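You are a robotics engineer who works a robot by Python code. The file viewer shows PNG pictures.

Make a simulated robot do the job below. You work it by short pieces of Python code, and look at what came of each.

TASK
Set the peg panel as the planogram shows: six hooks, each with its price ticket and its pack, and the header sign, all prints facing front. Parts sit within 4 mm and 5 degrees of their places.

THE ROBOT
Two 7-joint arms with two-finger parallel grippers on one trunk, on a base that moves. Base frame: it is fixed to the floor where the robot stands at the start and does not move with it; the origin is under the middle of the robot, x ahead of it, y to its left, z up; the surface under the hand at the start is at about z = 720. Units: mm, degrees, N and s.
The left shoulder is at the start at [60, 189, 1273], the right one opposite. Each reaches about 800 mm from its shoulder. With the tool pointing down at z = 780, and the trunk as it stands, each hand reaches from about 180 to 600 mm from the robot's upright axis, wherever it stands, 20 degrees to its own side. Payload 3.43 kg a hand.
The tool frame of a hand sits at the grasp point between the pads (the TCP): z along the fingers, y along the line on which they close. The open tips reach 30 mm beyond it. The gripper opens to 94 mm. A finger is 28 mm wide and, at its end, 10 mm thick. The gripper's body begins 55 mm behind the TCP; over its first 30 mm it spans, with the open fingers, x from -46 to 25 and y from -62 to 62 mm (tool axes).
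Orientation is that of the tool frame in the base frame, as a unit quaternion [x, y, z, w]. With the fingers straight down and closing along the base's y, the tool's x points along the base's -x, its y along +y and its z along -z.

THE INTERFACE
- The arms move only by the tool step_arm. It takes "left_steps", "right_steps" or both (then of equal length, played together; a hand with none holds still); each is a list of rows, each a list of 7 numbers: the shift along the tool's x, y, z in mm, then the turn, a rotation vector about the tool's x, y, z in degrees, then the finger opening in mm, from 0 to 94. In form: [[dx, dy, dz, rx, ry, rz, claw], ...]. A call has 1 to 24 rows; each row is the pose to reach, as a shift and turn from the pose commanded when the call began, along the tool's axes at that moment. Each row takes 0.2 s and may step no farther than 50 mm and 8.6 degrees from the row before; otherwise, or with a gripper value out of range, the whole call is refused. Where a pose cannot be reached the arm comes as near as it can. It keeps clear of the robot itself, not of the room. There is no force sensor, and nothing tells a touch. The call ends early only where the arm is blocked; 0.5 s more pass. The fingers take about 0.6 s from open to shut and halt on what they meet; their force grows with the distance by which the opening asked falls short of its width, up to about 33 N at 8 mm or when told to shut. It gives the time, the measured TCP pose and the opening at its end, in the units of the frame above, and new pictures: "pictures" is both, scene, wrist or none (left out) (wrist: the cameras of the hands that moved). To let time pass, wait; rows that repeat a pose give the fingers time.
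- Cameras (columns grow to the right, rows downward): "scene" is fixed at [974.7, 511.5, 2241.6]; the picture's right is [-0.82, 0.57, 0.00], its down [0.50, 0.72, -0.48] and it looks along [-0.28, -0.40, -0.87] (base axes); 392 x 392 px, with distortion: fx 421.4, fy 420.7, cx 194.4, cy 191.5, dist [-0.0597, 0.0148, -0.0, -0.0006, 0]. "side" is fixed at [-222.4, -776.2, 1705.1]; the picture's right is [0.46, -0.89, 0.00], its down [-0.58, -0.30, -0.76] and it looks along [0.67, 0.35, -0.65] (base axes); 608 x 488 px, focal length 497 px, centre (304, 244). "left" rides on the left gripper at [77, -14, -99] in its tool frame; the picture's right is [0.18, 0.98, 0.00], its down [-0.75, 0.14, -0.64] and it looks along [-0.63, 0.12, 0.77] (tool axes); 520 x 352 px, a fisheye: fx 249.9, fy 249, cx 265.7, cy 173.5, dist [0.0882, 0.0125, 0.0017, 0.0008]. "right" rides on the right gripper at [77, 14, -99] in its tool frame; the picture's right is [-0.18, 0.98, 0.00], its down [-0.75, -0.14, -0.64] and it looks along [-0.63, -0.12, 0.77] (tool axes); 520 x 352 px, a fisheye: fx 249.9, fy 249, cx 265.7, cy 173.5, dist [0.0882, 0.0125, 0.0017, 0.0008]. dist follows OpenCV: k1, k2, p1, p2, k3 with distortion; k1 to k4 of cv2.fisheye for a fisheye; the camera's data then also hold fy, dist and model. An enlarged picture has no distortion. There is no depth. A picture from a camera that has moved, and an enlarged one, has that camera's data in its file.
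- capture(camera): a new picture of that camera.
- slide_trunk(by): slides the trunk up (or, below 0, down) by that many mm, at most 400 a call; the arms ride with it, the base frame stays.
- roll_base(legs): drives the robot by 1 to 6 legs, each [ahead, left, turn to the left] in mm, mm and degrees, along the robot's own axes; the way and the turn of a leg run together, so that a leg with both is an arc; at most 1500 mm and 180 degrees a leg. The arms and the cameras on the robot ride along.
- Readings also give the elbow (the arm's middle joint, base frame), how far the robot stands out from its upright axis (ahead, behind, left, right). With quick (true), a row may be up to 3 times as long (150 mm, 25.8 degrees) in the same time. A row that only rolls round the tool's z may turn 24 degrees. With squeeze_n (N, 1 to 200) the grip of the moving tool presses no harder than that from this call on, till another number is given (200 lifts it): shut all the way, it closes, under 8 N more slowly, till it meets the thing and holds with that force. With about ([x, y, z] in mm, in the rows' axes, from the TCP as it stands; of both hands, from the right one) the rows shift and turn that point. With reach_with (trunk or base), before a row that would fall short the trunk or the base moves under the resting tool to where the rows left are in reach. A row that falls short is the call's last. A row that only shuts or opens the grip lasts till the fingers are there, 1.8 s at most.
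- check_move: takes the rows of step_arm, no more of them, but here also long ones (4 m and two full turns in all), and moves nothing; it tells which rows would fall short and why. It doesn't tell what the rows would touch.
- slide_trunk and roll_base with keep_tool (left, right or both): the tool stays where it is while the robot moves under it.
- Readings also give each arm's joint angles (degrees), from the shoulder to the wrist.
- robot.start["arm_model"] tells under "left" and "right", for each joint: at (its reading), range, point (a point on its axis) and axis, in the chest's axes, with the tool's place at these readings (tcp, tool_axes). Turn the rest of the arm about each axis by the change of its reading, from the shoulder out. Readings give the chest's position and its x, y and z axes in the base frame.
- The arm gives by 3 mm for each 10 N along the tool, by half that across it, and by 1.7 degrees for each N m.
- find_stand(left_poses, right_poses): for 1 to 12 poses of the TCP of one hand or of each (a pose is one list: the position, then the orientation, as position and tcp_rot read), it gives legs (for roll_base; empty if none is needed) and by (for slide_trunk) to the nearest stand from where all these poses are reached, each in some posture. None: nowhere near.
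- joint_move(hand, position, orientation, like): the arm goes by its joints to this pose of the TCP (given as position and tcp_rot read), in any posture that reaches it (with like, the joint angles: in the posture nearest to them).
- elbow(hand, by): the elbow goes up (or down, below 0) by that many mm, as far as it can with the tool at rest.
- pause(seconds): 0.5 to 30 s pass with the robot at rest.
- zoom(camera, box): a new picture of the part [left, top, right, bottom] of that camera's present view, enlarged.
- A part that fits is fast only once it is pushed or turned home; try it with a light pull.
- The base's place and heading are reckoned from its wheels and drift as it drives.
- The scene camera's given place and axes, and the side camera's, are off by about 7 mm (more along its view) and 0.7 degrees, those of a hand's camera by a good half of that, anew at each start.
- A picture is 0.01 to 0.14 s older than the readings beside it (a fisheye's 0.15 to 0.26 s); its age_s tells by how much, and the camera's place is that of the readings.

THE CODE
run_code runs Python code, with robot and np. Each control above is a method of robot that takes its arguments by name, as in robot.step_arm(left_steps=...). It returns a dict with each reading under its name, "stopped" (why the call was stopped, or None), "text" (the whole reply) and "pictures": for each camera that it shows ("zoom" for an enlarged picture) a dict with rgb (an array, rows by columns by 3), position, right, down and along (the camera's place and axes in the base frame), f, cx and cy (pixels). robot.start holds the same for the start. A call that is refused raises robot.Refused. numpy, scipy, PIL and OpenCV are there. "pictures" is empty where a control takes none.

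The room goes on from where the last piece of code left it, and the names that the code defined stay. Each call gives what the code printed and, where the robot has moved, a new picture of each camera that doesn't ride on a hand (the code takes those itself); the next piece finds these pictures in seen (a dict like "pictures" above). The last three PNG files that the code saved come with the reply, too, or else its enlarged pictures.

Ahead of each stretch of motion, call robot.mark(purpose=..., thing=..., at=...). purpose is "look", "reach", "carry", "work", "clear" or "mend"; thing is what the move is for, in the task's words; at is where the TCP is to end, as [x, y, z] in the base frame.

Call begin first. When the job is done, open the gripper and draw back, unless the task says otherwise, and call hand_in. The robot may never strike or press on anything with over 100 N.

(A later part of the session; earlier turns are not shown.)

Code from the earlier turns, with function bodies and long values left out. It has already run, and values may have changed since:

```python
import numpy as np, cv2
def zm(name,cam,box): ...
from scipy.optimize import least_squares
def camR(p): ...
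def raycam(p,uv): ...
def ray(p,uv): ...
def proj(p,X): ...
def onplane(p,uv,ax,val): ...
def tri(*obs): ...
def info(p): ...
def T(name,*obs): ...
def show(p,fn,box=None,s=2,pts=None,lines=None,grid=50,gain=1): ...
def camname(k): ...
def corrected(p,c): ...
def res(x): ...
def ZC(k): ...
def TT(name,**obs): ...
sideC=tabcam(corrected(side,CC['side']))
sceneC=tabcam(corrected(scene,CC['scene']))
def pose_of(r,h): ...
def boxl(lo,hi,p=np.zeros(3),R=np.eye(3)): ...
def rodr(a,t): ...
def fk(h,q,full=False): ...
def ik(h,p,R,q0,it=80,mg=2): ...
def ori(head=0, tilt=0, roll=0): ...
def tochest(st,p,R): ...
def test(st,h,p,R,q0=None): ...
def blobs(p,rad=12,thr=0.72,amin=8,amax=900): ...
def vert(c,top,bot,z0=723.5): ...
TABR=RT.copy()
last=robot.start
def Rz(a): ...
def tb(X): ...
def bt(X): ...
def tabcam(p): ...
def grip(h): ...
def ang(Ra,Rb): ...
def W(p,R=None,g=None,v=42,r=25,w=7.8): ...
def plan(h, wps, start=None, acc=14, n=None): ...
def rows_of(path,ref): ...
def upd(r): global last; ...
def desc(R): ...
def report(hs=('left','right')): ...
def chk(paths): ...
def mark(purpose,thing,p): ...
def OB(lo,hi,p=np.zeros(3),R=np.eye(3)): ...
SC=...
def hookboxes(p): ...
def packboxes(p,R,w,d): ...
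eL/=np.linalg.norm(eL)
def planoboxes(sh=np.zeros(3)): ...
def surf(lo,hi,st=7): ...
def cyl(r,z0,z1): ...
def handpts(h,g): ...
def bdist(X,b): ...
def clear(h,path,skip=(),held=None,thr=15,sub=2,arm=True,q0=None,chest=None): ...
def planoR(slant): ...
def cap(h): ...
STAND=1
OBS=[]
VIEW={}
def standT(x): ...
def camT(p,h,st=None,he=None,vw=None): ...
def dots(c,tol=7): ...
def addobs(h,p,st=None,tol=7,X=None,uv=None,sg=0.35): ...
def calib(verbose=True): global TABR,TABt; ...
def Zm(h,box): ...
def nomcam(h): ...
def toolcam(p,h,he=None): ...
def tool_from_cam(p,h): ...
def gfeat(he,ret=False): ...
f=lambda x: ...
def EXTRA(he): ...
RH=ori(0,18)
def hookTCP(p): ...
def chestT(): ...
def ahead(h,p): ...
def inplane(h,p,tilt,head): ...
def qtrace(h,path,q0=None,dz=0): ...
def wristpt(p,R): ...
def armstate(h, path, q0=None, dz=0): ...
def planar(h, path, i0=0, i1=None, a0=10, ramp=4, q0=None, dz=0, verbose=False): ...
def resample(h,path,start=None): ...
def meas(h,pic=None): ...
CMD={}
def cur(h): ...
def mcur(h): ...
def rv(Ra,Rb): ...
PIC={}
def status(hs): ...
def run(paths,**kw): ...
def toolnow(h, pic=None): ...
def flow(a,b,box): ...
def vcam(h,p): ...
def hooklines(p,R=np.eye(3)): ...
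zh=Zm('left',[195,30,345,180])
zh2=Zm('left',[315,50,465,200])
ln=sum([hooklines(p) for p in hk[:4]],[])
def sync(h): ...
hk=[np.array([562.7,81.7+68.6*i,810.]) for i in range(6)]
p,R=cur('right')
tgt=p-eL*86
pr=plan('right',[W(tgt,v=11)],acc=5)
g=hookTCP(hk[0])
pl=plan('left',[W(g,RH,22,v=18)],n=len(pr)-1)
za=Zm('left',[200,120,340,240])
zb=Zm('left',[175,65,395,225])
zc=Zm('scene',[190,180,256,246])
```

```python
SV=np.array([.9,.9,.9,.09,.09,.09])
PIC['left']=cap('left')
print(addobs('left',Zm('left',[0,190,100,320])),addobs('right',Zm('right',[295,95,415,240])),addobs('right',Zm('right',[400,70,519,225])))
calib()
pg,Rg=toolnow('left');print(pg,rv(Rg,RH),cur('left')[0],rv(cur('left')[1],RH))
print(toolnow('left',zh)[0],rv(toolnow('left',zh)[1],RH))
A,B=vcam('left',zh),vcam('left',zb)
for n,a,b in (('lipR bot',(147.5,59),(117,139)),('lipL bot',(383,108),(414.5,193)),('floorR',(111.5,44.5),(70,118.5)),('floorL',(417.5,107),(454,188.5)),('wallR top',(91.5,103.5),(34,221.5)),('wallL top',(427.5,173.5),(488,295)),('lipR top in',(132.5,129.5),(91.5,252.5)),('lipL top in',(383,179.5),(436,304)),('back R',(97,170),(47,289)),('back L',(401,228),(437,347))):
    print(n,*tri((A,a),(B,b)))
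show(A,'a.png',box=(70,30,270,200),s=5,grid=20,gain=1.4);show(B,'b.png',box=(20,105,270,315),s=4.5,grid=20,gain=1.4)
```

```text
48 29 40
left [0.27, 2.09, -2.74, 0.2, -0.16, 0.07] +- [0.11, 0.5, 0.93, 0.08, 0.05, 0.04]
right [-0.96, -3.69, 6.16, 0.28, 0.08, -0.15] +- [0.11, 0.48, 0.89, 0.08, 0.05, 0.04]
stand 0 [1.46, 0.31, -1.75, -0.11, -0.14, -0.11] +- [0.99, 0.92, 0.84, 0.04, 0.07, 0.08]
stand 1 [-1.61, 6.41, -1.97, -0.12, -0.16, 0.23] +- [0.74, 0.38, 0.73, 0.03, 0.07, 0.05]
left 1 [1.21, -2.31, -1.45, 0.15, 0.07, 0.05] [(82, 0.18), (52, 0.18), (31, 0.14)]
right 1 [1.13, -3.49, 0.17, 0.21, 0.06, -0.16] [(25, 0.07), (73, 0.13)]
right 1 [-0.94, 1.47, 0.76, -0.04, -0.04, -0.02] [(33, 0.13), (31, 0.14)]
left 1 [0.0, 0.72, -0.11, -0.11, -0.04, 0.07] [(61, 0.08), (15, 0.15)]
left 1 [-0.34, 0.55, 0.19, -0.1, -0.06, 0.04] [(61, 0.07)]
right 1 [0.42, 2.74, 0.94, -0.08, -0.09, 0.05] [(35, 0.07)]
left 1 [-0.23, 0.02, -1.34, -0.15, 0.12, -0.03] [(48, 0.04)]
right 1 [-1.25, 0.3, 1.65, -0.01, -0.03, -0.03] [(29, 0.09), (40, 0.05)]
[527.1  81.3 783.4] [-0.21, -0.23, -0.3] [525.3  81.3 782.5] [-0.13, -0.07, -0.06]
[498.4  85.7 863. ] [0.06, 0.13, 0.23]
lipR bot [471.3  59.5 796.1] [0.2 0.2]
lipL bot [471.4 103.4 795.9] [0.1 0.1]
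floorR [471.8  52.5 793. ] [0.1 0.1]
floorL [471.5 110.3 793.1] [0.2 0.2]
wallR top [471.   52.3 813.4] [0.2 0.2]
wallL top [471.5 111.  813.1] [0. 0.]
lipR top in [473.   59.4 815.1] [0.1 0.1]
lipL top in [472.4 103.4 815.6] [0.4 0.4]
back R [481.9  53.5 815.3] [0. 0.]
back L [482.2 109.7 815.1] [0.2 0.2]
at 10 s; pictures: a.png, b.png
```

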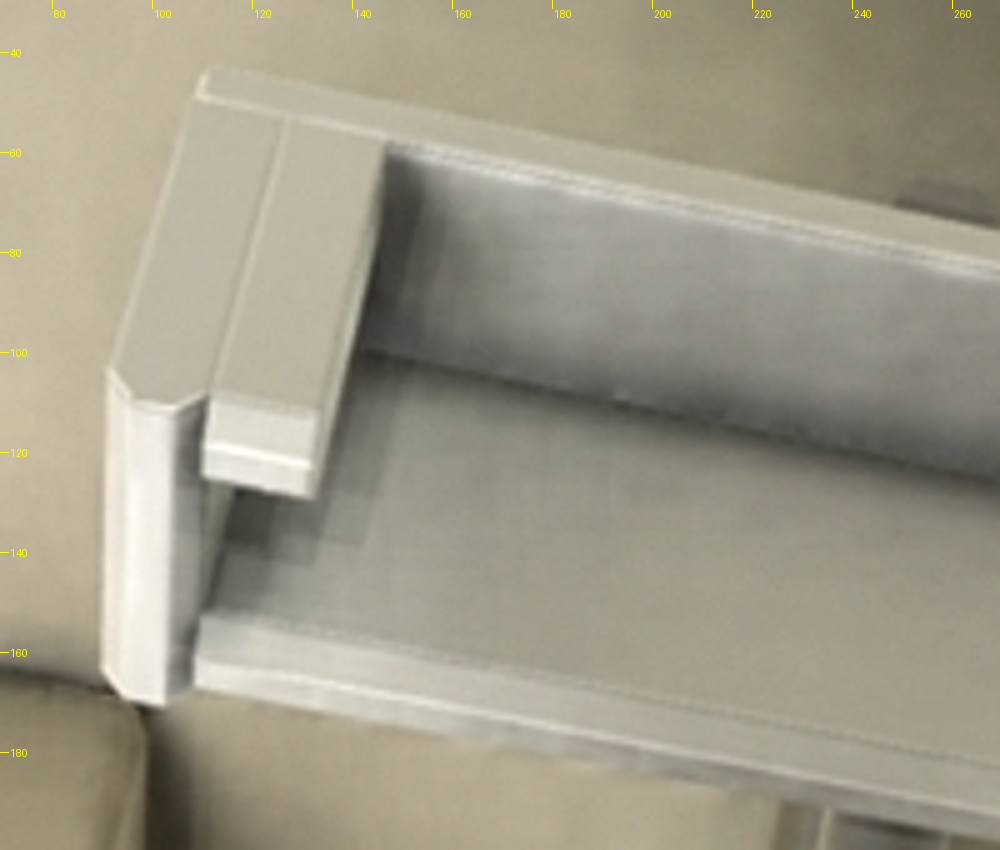

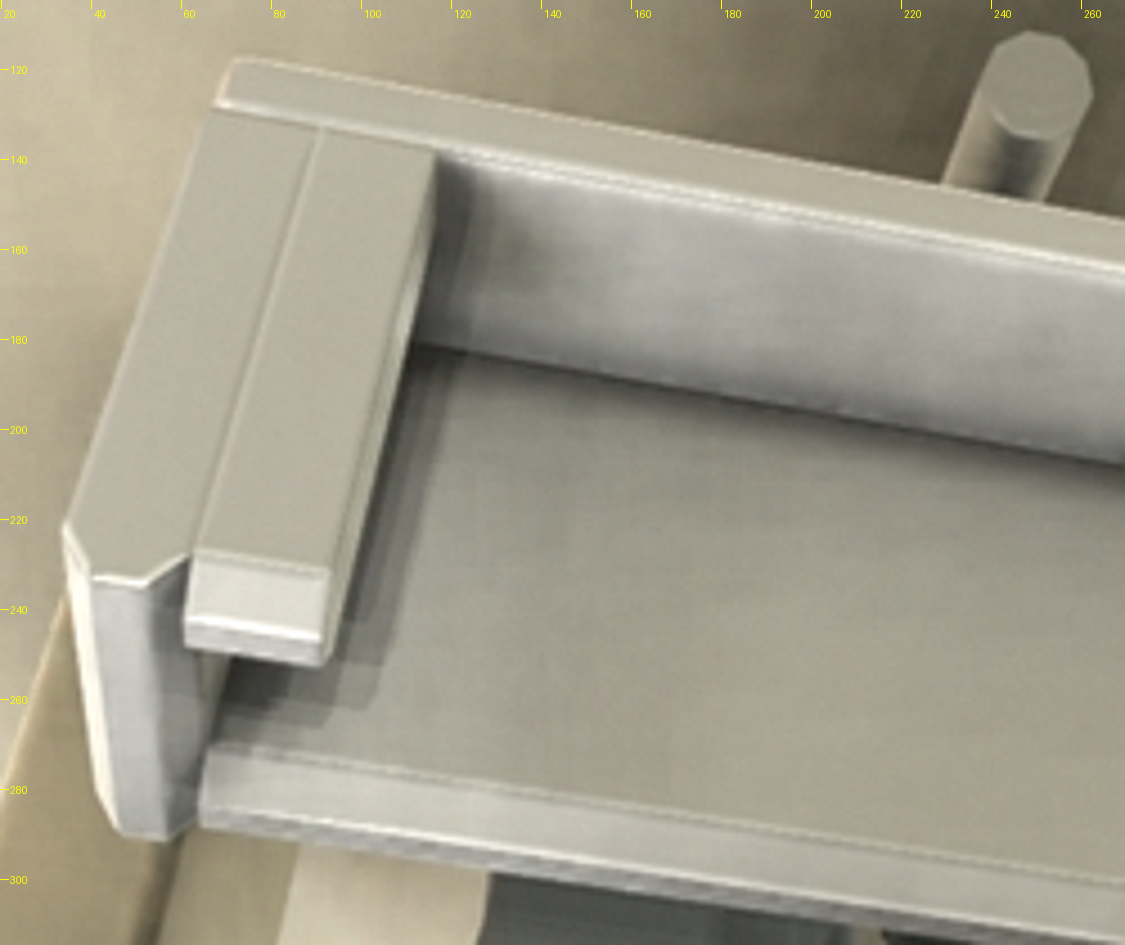

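```python
zd=Zm('left',[400,160,519,279]);C=vcam('left',zd);A2=vcam('left',zh2)
def lineX(views):
    # a line along v seen in several views -> (u,z)
    M=[];b=[]
    for c,uvs in views:
        for uv in uvs:
            o,d=ray(c,uv);n=np.array([-d[2],d[0]]);n/=np.linalg.norm(n);M.append(n);b.append(n@o[[0,2]])
    x,*_=np.linalg.lstsq(np.array(M),np.array(b),rcond=None);return np.round(x,2).tolist(),np.round(np.array(M)@x-b,2).tolist()
print('rail bottom',lineX([(A,[(257,379.5),(329,391.5)]),(A2,[(68,353),(156,366.5)]),(B,[(55,362.5),(111,369),(333,398.5),(354,401.5)])]))
print('root hook1',tri((A,(425,351)),(B,(395,348))))
ln=sum([hooklines(p) for p in hk[1:6]],[])+[[(565.5,49,783),(565.5,459,783)],[(565.5,49,815.5),(565.5,459,815.5)],[(571.5,49,815.5),(571.5,459,815.5)]]
show(C,'a.png',lines=ln,gain=1.3)
```

```text
rail bottom ([565.08, 783.63], [0.03, -0.03, -0.17, 0.16, -0.19, 0.08, 0.09, 0.03])
root hook1 (array([562.9, 149.4, 762.7]), array([0.4, 0.4]))
at 10 s; pictures: a.png
```

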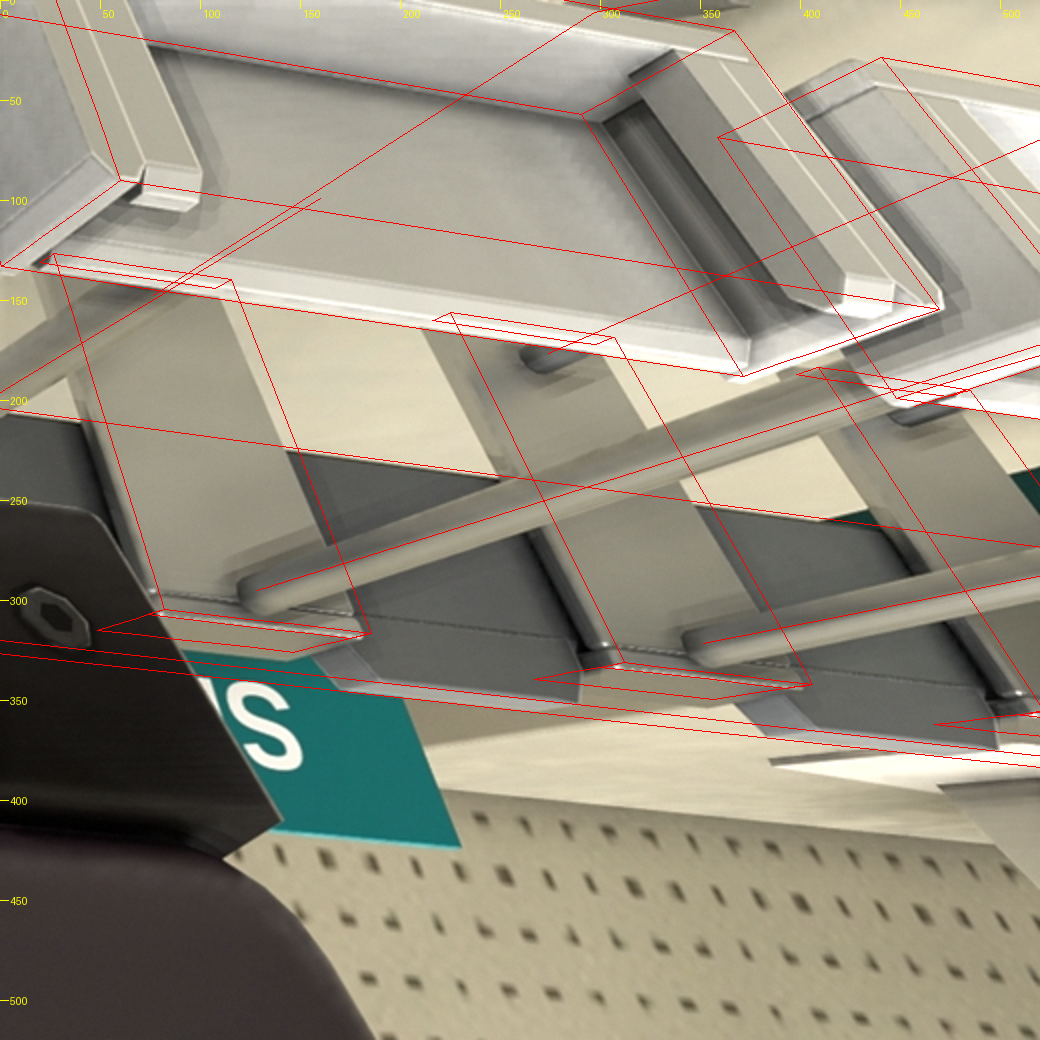

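```python
SC['plano']=planoboxes(-eL*91)
sync('left');sync('right')
SV_=dict(A1=22.5,B2=-37.5,A4=-157.5,B5=-217.5,A6=-277.5,B7=-337.5)
RAILU=786.4;RAILB={'B':896.9,'A':1086.9}
def seatTCP(s,off=(-38.0,0,-0.2)): return np.array([RAILU,SV_[s],RAILB[s[0]]])+off
def heldhook(off=(35.4,0,26.6),R=RH):
    X=np.vstack([surf(b[0]-b[2],b[0]+b[2],6) for b in hookboxes(np.zeros(3))])+off
    return X@R
HH=heldhook()
def carry_hook(s):
    p,R=cur('left');pre=seatTCP(s)+[-20,0,31]
    mid=np.array([650.,(p[1]+pre[1])/2,(p[2]+85+pre[2])/2+20]);mid=pre+[-45,min(70,0.3*(p[1]-pre[1])),5]
    path=plan('left',[W(p+[0,0,30],R,v=9,r=4),W(p+[-4,0,100],R,v=30,r=35),W(mid,RH,r=40),W(pre,RH,v=22)])
    i0=next(i for i,x in enumerate(path) if x[0][2]>p[2]+70)
    return resample('left',planar('left',path,i0=i0,verbose=True))
pl=carry_hook('B7')
del SC['hook0']
qtrace('left',pl);clear('left',pl,held=HH,thr=14)
RTK={'right':ori(0,0,-90),'left':ori(0,0,90)}
p,R=cur('right');park=np.array([450,-450,890.])
pr=plan('right',[W(p+eL*10-R[:,2]*45,R,v=25,r=20),W(park,RTK['right'],22)])
qtrace('right',pr);clear('right',pr,thr=14)
chk({'left':pl,'right':pr});
```

```text
sync left [ 1.8 -0.1  0.9] [-0.08, -0.16, -0.24]
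sync right [-0.4 -2.  -0.5] [0.07, 0.16, -0.16]
a [-39. -39. -39. -39. -39. -39. -39. -38. -36. -31. -26. -20. -13.  -6.   1.   7.  11.  15.  20.  24.  26.] b [-8. -8. -8. -8. -8. -8. -7. -4. -1.  2.  4.  6.  8.  9. 10. 10. 11. 11. 11. 11. 11.]
   0 [527.  81. 790.] [ 25.  70.  39.  94. -13. -40. -14.] 0.0
   1 [527.  81. 799.] [ 25.  68.  39.  95. -13. -40. -15.] 0.0
   2 [527.  81. 808.] [ 25.  66.  39.  97. -13. -40. -15.] 0.0
   3 [527.  81. 818.] [ 26.  64.  40.  99. -13. -40. -15.] 0.0
   4 [526.  81. 840.] [ 26.  60.  40. 103. -13. -40. -15.] 0.0
   5 [525.  79. 866.] [ 25.  54.  40. 108. -13. -40. -14.] 0.0
   6 [531.  64. 883.] [ 21.  51.  40. 111. -11. -39. -12.] 0.0
   7 [547.  30. 891.] [ 11.  49.  39. 112.  -6. -38.  -6.] 0.0
   8 [564.  -7. 896.] [  1.  49.  37. 111.  -1. -36.  -0.] 0.0
   9 [581. -44. 901.] [ -7.  48.  35. 110.   4. -32.   4.] 0.0
   10 [598. -81. 906.] [-14.  49.  32. 108.   8. -27.   6.] 0.0
   11 [ 615. -118.  912.] [-19.  49.  29. 105.   9. -21.  10.] 0.0
   12 [ 632. -155.  917.] [-22.  50.  27. 100.   5. -14.  17.] 0.0
   13 [ 649. -192.  922.] [-25.  52.  24.  95.  -0.  -8.  24.] 0.0
   14 [ 666. -229.  927.] [-29.  55.  20.  90.   1.  -1.  27.] 0.0
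   15 [ 680. -259.  930.] [-31.  58.  17.  84.  -0.   5.  30.] 0.0
   16 [ 691. -278.  931.] [-33.  62.  13.  81. -10.   9.  42.] 0.0
   17 [ 702. -297.  931.] [-35.  65.  12.  74. -22.  15.  55.] 0.0
   18 [ 714. -315.  929.] [-38.  68.  11.  68. -27.  21.  62.] 0.0
   19 [ 724. -331.  928.] [-39.  73.   8.  62. -27.  26.  62.] 0.0
   20 [ 728. -338.  928.] [-39.  75.   6.  59. -25.  28.  61.] 0.0
left clear: {('held', 'rack'): (-2.6, 0), ('held', 'hook1'): (13.9, 1), ('held', 'rails'): (10.7, 20)} | ik err 0.0 q [-39.0, 74.0, 9.0, 57.0, -25.0, 28.0, 60.0]
   0 [ 628. -401.  856.] [ -2.  59.  43.  94.   8. -50.   4.] 0.0
   1 [ 617. -395.  872.] [ -3.  55.  44.  98.   9. -52.   5.] 0.0
   2 [ 607. -391.  884.] [ -4.  52.  45. 101.   8. -53.   4.] 0.0
   3 [ 596. -395.  886.] [ -1.  51.  46. 103.   4. -52.  -2.] 0.0
   4 [ 584. -399.  886.] [  2.  50.  46. 105.  -1. -51.  -9.] 0.0
   5 [ 573. -403.  887.] [  5.  49.  46. 106.  -5. -50. -16.] 0.0
   6 [ 561. -408.  887.] [  8.  49.  46. 107.  -9. -47. -23.] 0.0
   7 [ 550. -412.  887.] [ 11.  48.  46. 108. -12. -45. -30.] 0.0
   8 [ 538. -416.  888.] [ 13.  47.  45. 109. -14. -42. -37.] 0.0
   9 [ 526. -421.  888.] [ 15.  47.  45. 110. -15. -39. -45.] 0.0
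   10 [ 515. -425.  888.] [ 16.  46.  45. 110. -16. -36. -52.] 0.0
   11 [ 503. -430.  889.] [ 17.  45.  45. 111. -16. -33. -60.] 0.0
   12 [ 492. -434.  889.] [ 18.  44.  46. 111. -15. -30. -69.] 0.0
   13 [ 480. -438.  889.] [ 18.  44.  46. 111. -13. -27. -79.] 0.0
   14 [ 469. -443.  889.] [ 19.  43.  47. 111.  -9. -25. -89.] 0.0
   15 [ 459. -447.  890.] [ 19.  42.  48. 111.  -4. -23. -99.] 0.0
   16 [ 452. -449.  890.] [  18.   42.   49.  111.   -1.  -23. -106.] 0.0
   17 [ 450. -450.  890.] [  18.   42.   49.  112.    0.  -22. -109.] 0.0
right clear: {('fing', 'plano'): (0.5, 0)} | ik err 0.0 q [18.0, 42.0, 49.0, 112.0, 0.0, -22.0, -109.0]
check: 21 rows; every row is in reach
at 10 s; pictures: scene, side
```

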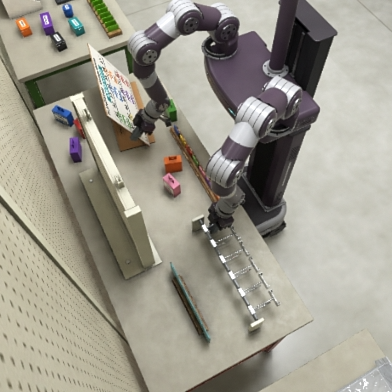

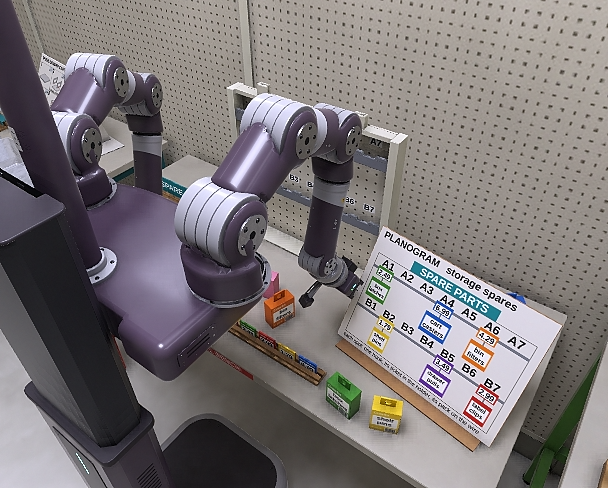

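```python
p,R=cur('left');GREF=zb
pl=plan('left',[W(p+[0,0,32],R,v=7)],acc=5)
pl=[(p,R,0.)]*(len(pr)-len(pl))+pl
mark('carry','hook for B7',seatTCP('B7'))
run({'left':pl,'right':pr})
ze=Zm('left',[175,65,395,225]);print(flow(zb,ze,(30,110,130,260)),flow(zb,ze,(400,180,490,320)),flow(zb,ze,(230,105,275,145)))
show(PIC['left'],'a.png',gain=1.3);show(PIC['right'],'b.png')
```

```text
["left joints allow a turn about the tool's z of: [160.0, -180.0]", "right joints allow a turn about the tool's z of: [280.0, -60.0]"]
left cmd [527.1  81.3 815.4] | read [-2.2 -1.6  0.5] [0.12, 0.37, 0.01] | cam [-1.2 -2.9  0.3] [0.03, 0.34, -0.05] | grip 8.4 q [25, 64, 40, 98, -12, -40, -15]
right cmd [ 450. -450.  890.] | read [-2.8  1.2 -0.1] [0.06, -0.09, -0.4] | cam [-2.   1.5 -1.1] [0.09, -0.14, -0.42] | grip 21.0 q [18, 41, 50, 111, 0, -23, -108]
t 14.4 chest [ 208.1 -199.2 1277.9]
(0, -1, 0.93) (0, 1, 0.8) (1, 0, 0.82)
at 14 s; pictures: scene, side, a.png, b.png
```

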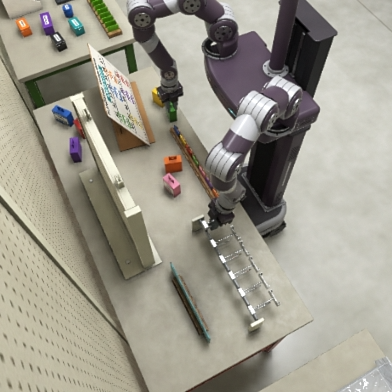

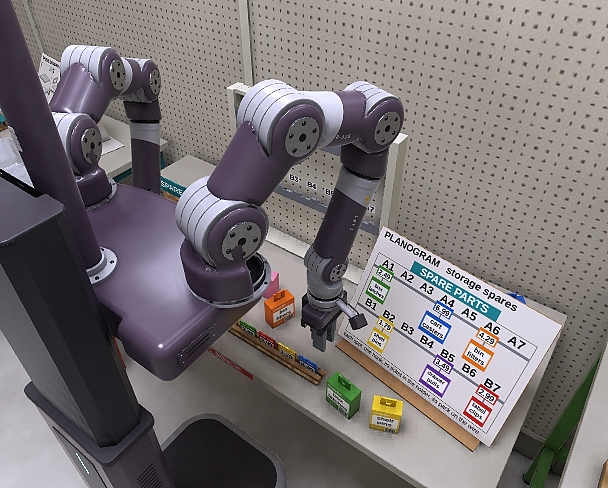

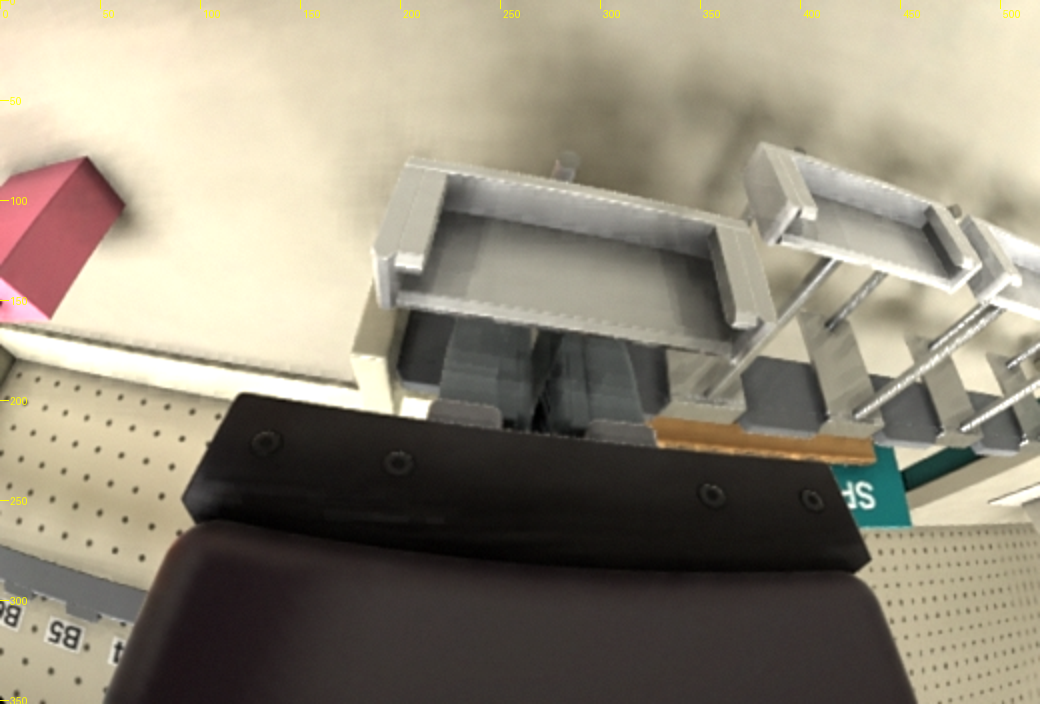

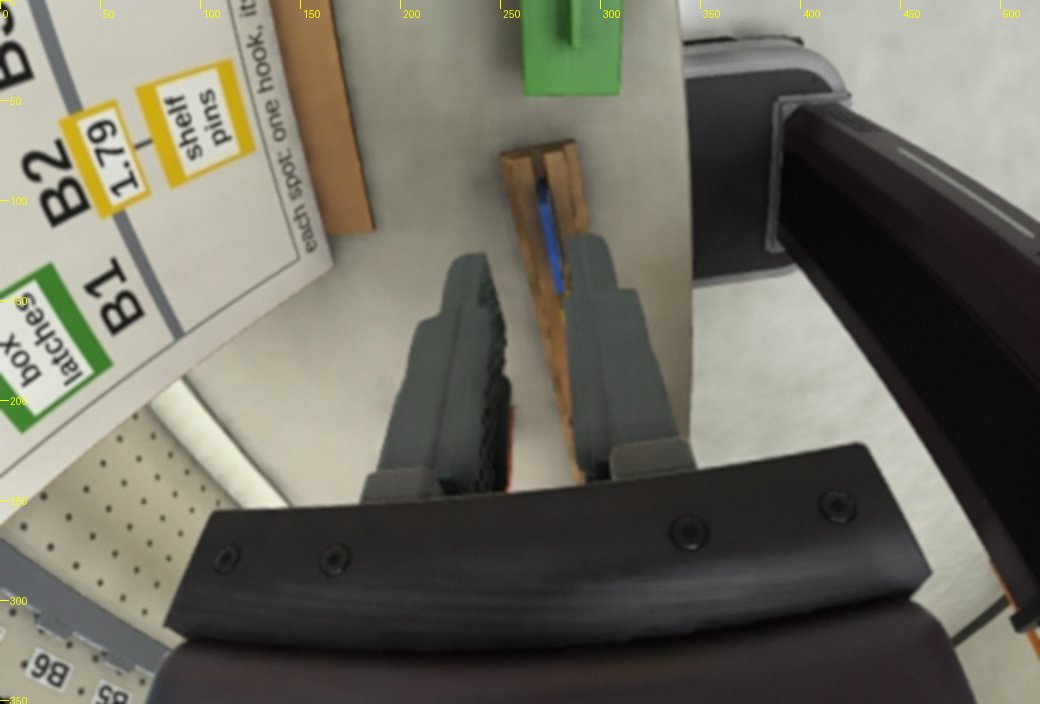

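```python
def fitview(h,boxes,tol=7,verbose=True):
    # pose of this rest from the dots alone (hand-eye fixed)
    ps=[Zm(h,b) for b in boxes];key=(h,STAND,tuple(np.round(ps[0]['position'],1)));n0=len(OBS)
    ns=[addobs(h,p,tol=tol) for p in ps];ob=[o for o in OBS if o['key']==key]
    if not ob: print('no dots');return ps
    def f(x,robust=True):
        r=[]
        for o in ob:
            e=(proj(camT(o['p'],h,vw=x),o['X'])-o['uv'])/o['sg'];n=np.linalg.norm(e,axis=1,keepdims=True)
            r.append((e*np.sqrt(4*np.log1p(n**2/4))/np.maximum(n,1e-9)).ravel() if robust else n.ravel()*o['sg'])
        return np.concatenate(r+[x/SV]) if robust else np.concatenate(r)
    s=least_squares(f,np.zeros(6));VIEW[key]=s.x;e=f(s.x,False);sd=np.sqrt(np.diag(np.linalg.inv(s.jac.T@s.jac)))
    PIC[h]=cap(h);p,R=toolnow(h)
    if verbose: print(h,'dots',ns,'inl',int((e<.8).sum()),'med',round(float(np.median(e)),2),'view',np.round(s.x,2).tolist(),'sd',np.round(sd[:3],2).tolist(),'\n   tool',p,'- cmd',p-cur(h)[0],rv(R,cur(h)[1]))
    return ps
fitview('left',[[0,165,115,310],[70,165,190,230]])
zf=Zm('left',[330,150,450,240]);zg=Zm('left',[165,140,265,220])
ln=[[(565.1,49,783.6),(565.1,459,783.6)],[(565.1,49,815.6),(565.1,459,815.6)],[(571.1,49,815.6),(571.1,459,815.6)],[(565.1,49,807.6),(565.1,459,807.6)]]
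show(vcam('left',zf),'a.png',lines=ln,gain=1.5,s=1.6);show(vcam('left',zg),'b.png',lines=ln,gain=1.5,s=1.6)
```

```text
left dots [54, 9] inl 63 med 0.06 view [-0.28, 1.05, -1.14, -0.11, 0.05, 0.07] sd [0.27, 0.17, 0.34] 
   tool [525.6  79.4 814.5] - cmd [-1.6 -1.9 -0.9] [-0.08, 0.39, 0.02]
at 14 s; pictures: a.png, b.png
```

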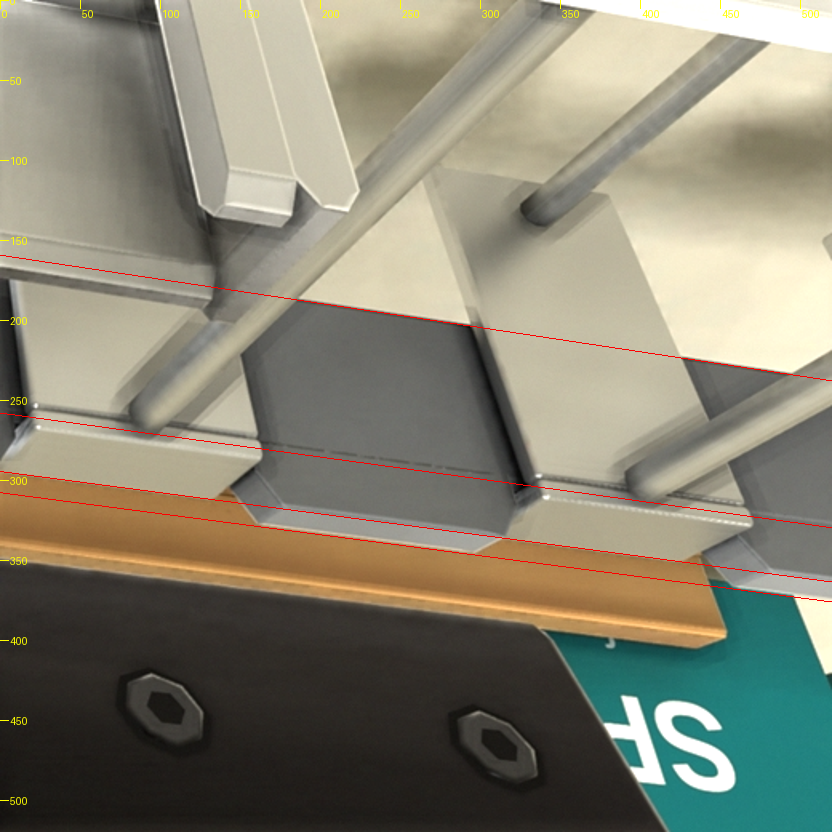

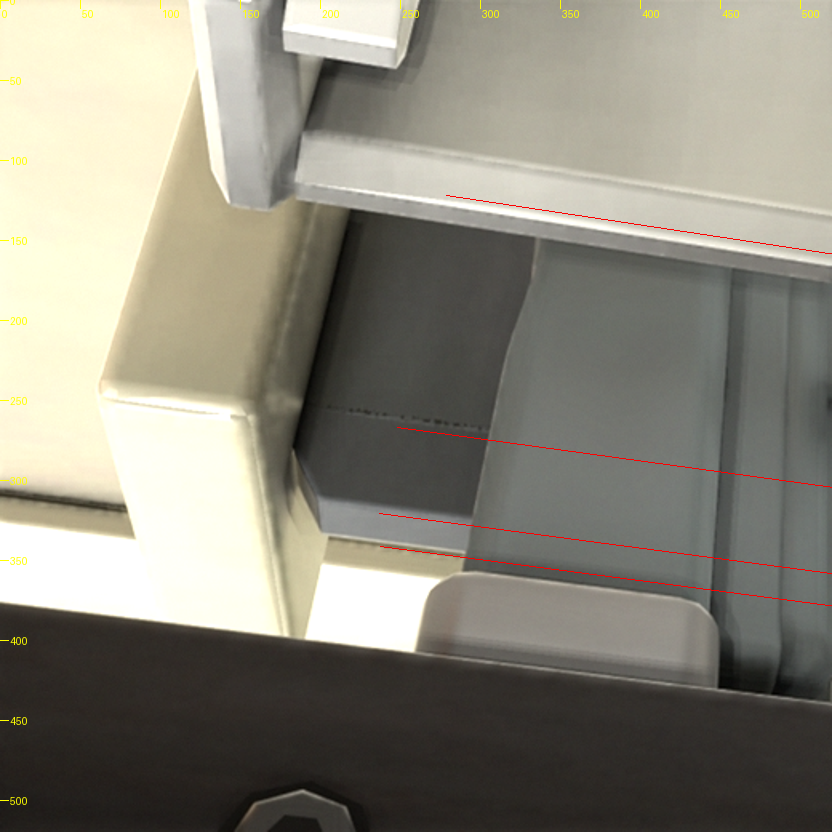

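```python
sync('left')
def carry_hook(s,lift=0,dpre=(-16,0,31)):
    p,R=cur('left');pre=seatTCP(s)+dpre
    mid=pre+[-45,min(70,0.3*(p[1]-pre[1])),5]
    wp=([W(p+[0,0,lift],R,v=9,r=4)] if lift else [])+[W(p+[-4,0,lift+68],R,v=30,r=35),W(mid,RH,r=40),W(pre,RH,v=22)]
    path=plan('left',wp)
    i0=next(i for i,x in enumerate(path) if x[0][2]>p[2]+lift+38)
    return resample('left',planar('left',path,i0=i0))
pl=carry_hook('B7');clear('left',pl,held=HH,thr=14)
r=chk({'left':pl})
if 'every row' in r['text']:
    run({'left':pl});show(PIC['left'],'a.png',gain=1.2)
```

```text
sync left [-1.6 -1.9 -0.9] [-0.08, 0.39, 0.02]
left clear: {('held', 'rack'): (2.5, 0), ('held', 'rails'): (7.0, 17)} | ik err 0.0 q [-39.0, 75.0, 8.0, 56.0, -24.0, 29.0, 59.0]
check: 18 rows; every row is in reach
left cmd [ 732.4 -337.5  927.7] | read [-1.5  1.2 -1.4] [0.35, -0.17, 0.01] | cam [-0.2  0.2  0.1] [0.35, -0.13, 0.02] | grip 8.4 q [-39, 84, -16, 73, -27, 27, 62]
t 20.1 chest [ 209.3 -202.3 1275.8]
at 20 s; pictures: scene, side, a.png
```

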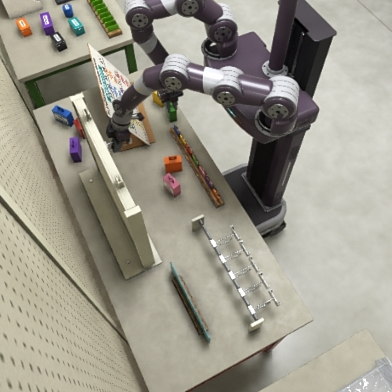

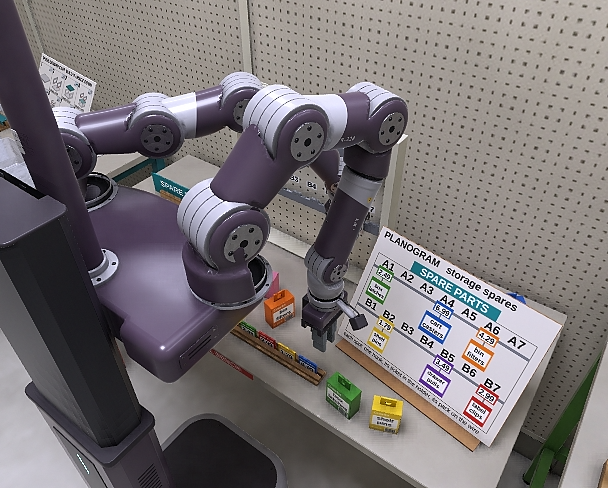

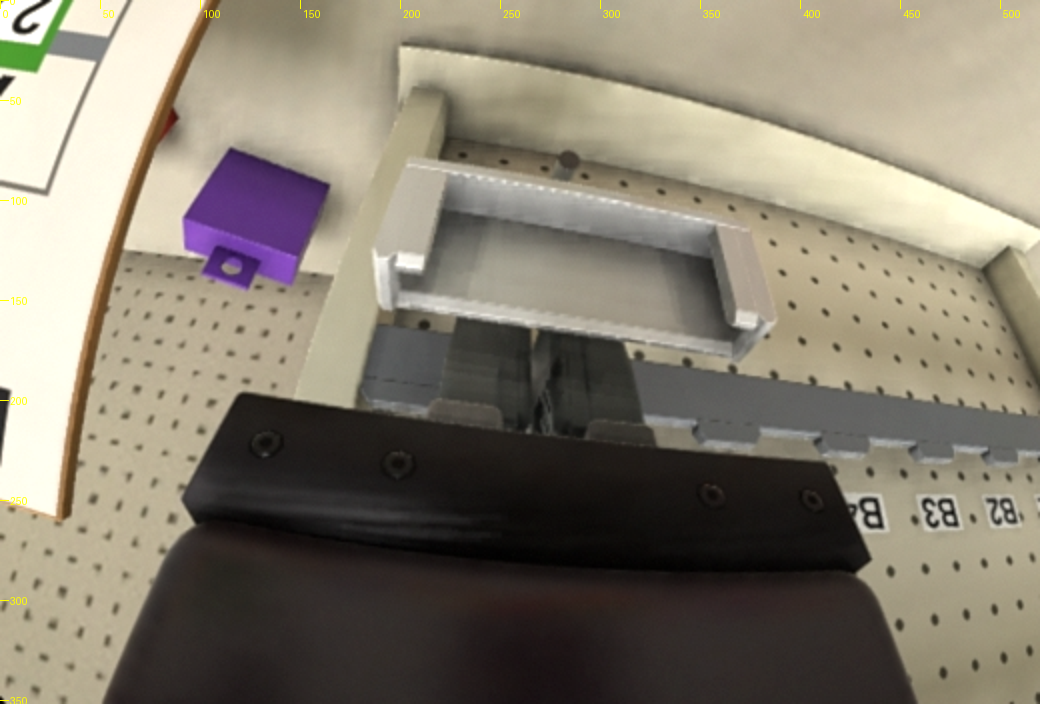

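```python
fitview('left',[[370,95,500,215],[400,225,519,351],[210,60,380,130],[430,130,519,220]])
zp1=Zm('left',[80,60,180,160]);ZP=[vcam('left',zp1)]
def raillines(row):
    zb_=RAILB[row];L=[[(RAILU,-388,zb_),(RAILU,74,zb_)]]
    for k in range(7):
        v=22.5-60*k
        L.append([(RAILU,v-16,zb_+23.7),(RAILU,v-16,zb_+28),(RAILU,v-19,zb_+32),(RAILU,v-41,zb_+32),(RAILU,v-44,zb_+28),(RAILU,v-44,zb_+23.7),(RAILU,v-16,zb_+23.7)])
        L.append([(RAILU+6,v-19,zb_+32),(RAILU+6,v-41,zb_+32)])
    return L
zf=Zm('left',[315,150,455,245]);show(vcam('left',zf),'a.png',lines=raillines('B'),gain=1.3,s=2)
ze=Zm('left',[175,65,395,225]);print(flow(zb,ze,(30,110,130,260)),flow(zb,ze,(400,180,490,320)),flow(zb,ze,(230,105,275,145)))
show(vcam('left',ze),'b.png',lines=raillines('B'),gain=1.3,s=2)
```

```text
left dots [56, 33, 9, 43] inl 140 med 0.16 view [-1.56, -0.3, 0.34, -0.08, 0.07, 0.07] sd [0.05, 0.05, 0.07] 
   tool [ 730.5 -337.6  927.9] - cmd [-1.9 -0.1  0.2] [0.27, -0.06, 0.09]
(1, -1, 0.85) (0, 1, 0.69) (-195, 76, 0.56)
at 20 s; pictures: a.png, b.png
```

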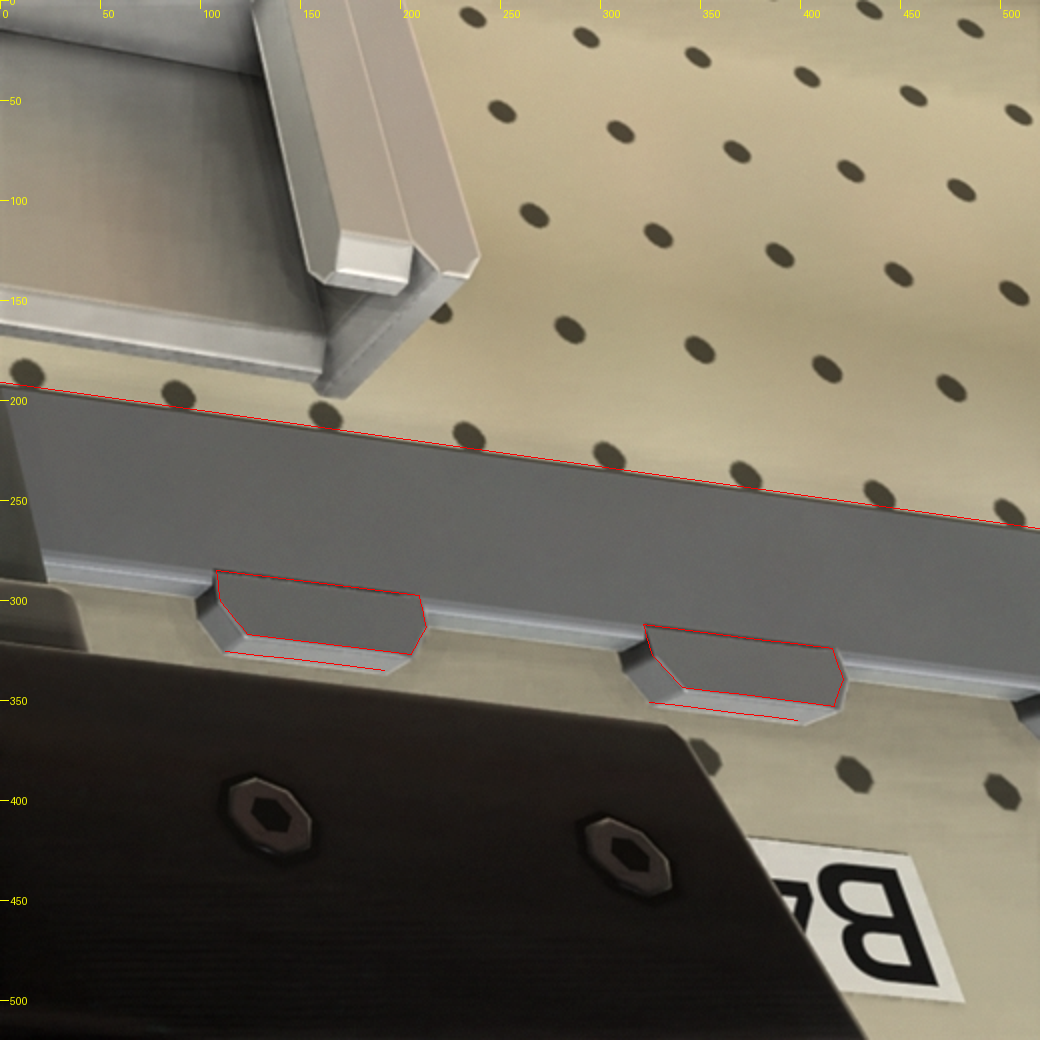

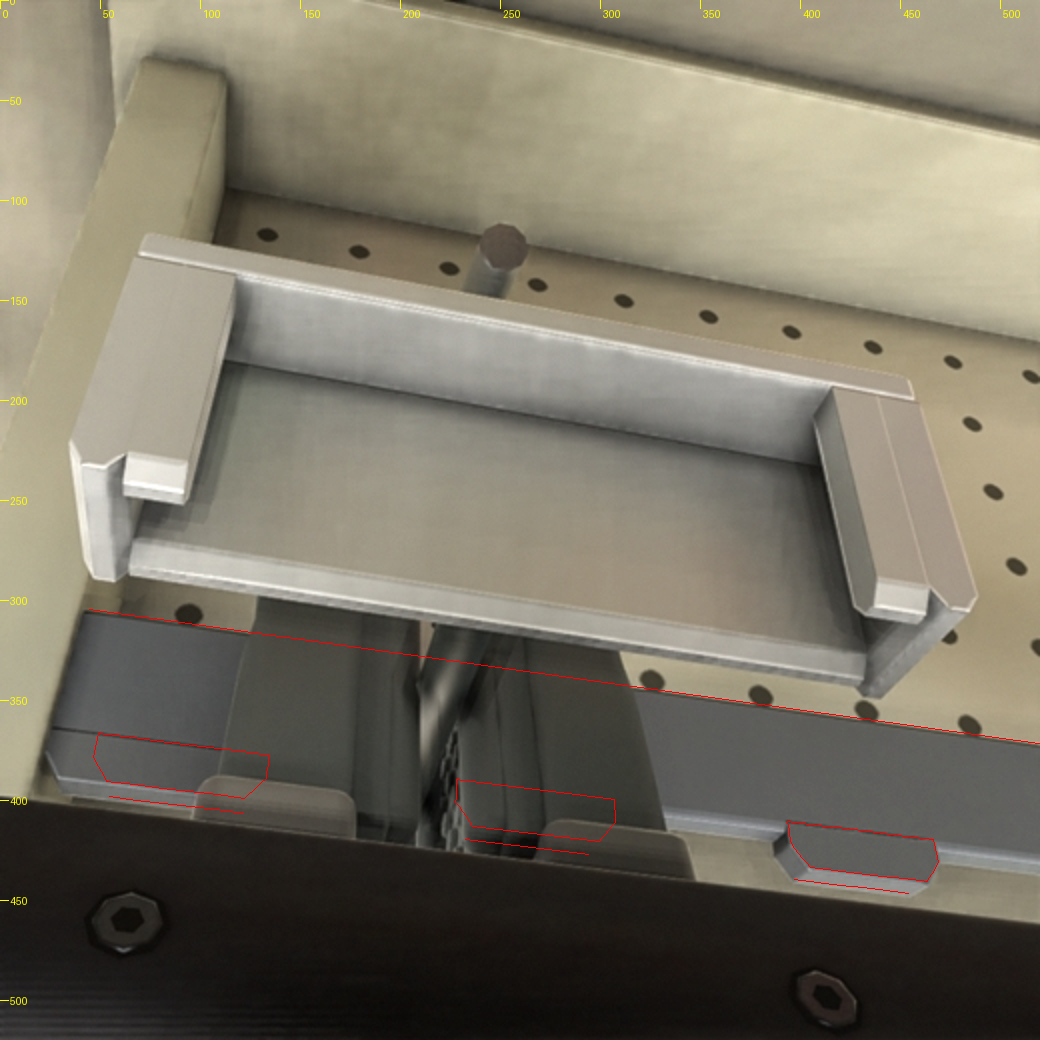

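```python
sync('left')
for k in SV_: SV_[k]+=0.3
s=seatTCP('B7')+[0.3,0,0]
run({'left':plan('left',[W(s+[0,0,31],RH,v=8,r=3),W(s+[0,0,22],RH,v=5)],acc=5)})
BXH=[[370,95,500,215],[400,225,519,351],[210,60,380,130],[430,130,519,220]]
fitview('left',BXH)
ze=Zm('left',[175,65,395,225]);print(flow(zb,ze,(30,200,130,260)),flow(zb,ze,(400,200,480,320)))
```

```text
sync left [-1.9 -0.1  0.2] [0.27, -0.06, 0.09]
left cmd [ 748.7 -337.2  918.7] | read [-2.5  1.3  1.2] [0.37, -0.28, -0.1] | cam [-1.7 -0.4  1.9] [0.45, -0.3, -0.09] | grip 8.4 q [-38, 89, -16, 65, -24, 30, 57]
t 21.7 chest [ 205.6 -201.7 1274.3]
left dots [54, 28, 9, 44] inl 131 med 0.2 view [-1.27, 1.9, 0.5, -0.1, 0.02, 0.07] sd [0.05, 0.05, 0.07] 
   tool [ 745.7 -335.7  921. ] - cmd [-3.   1.5  2.3] [0.36, -0.28, -0.02]
(0, -1, 0.96) (0, 5, 0.74)
at 22 s; pictures: scene, side, 133_zoom.png, 134_zoom.png, 136_zoom.png
```

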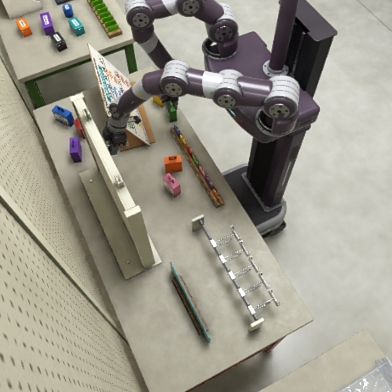

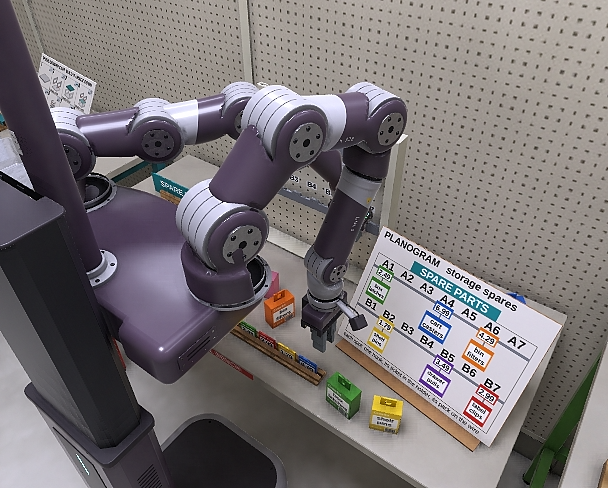

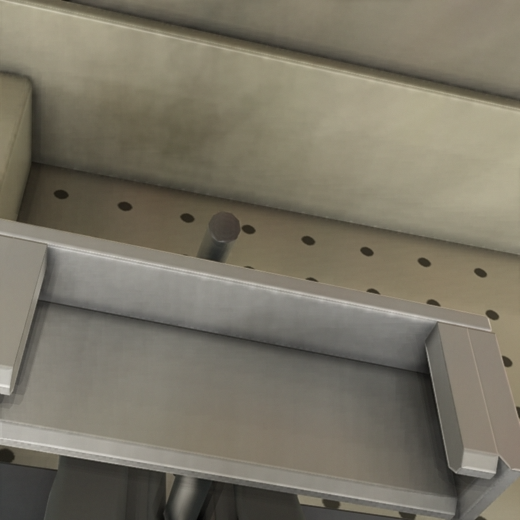

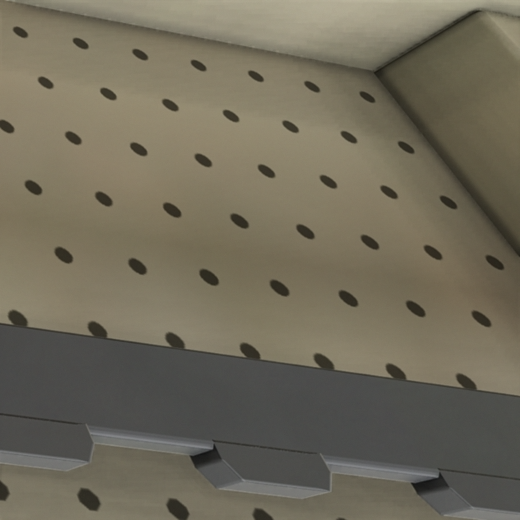

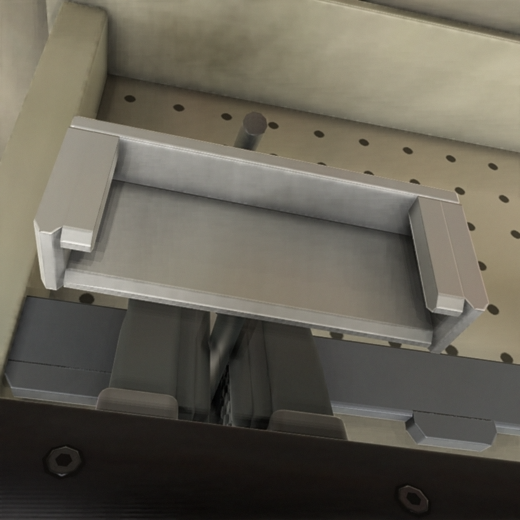

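```python
print(proj(sideC,[(783,-337,947)]),proj(sceneC,[(783,-337,947)]))
za=Zm('side',[305,150,405,230]);zb2=Zm('scene',[85,105,151,171]);PIC['right']=cap('right')
hp=np.array([745.7,-335.7,921.0])+[35.4,0.2,26.6]
show(tabcam0:=za,'a.png',s=1.6,gain=1.4);show(zb2,'b.png',s=2.2,gain=1.4);show(vcam('right',PIC['right']),'c.png',lines=hooklines(hp),gain=1.3)
```

```text
[[362.3 214.7]] [[103.  145.9]]
at 22 s; pictures: a.png, b.png, c.png
```

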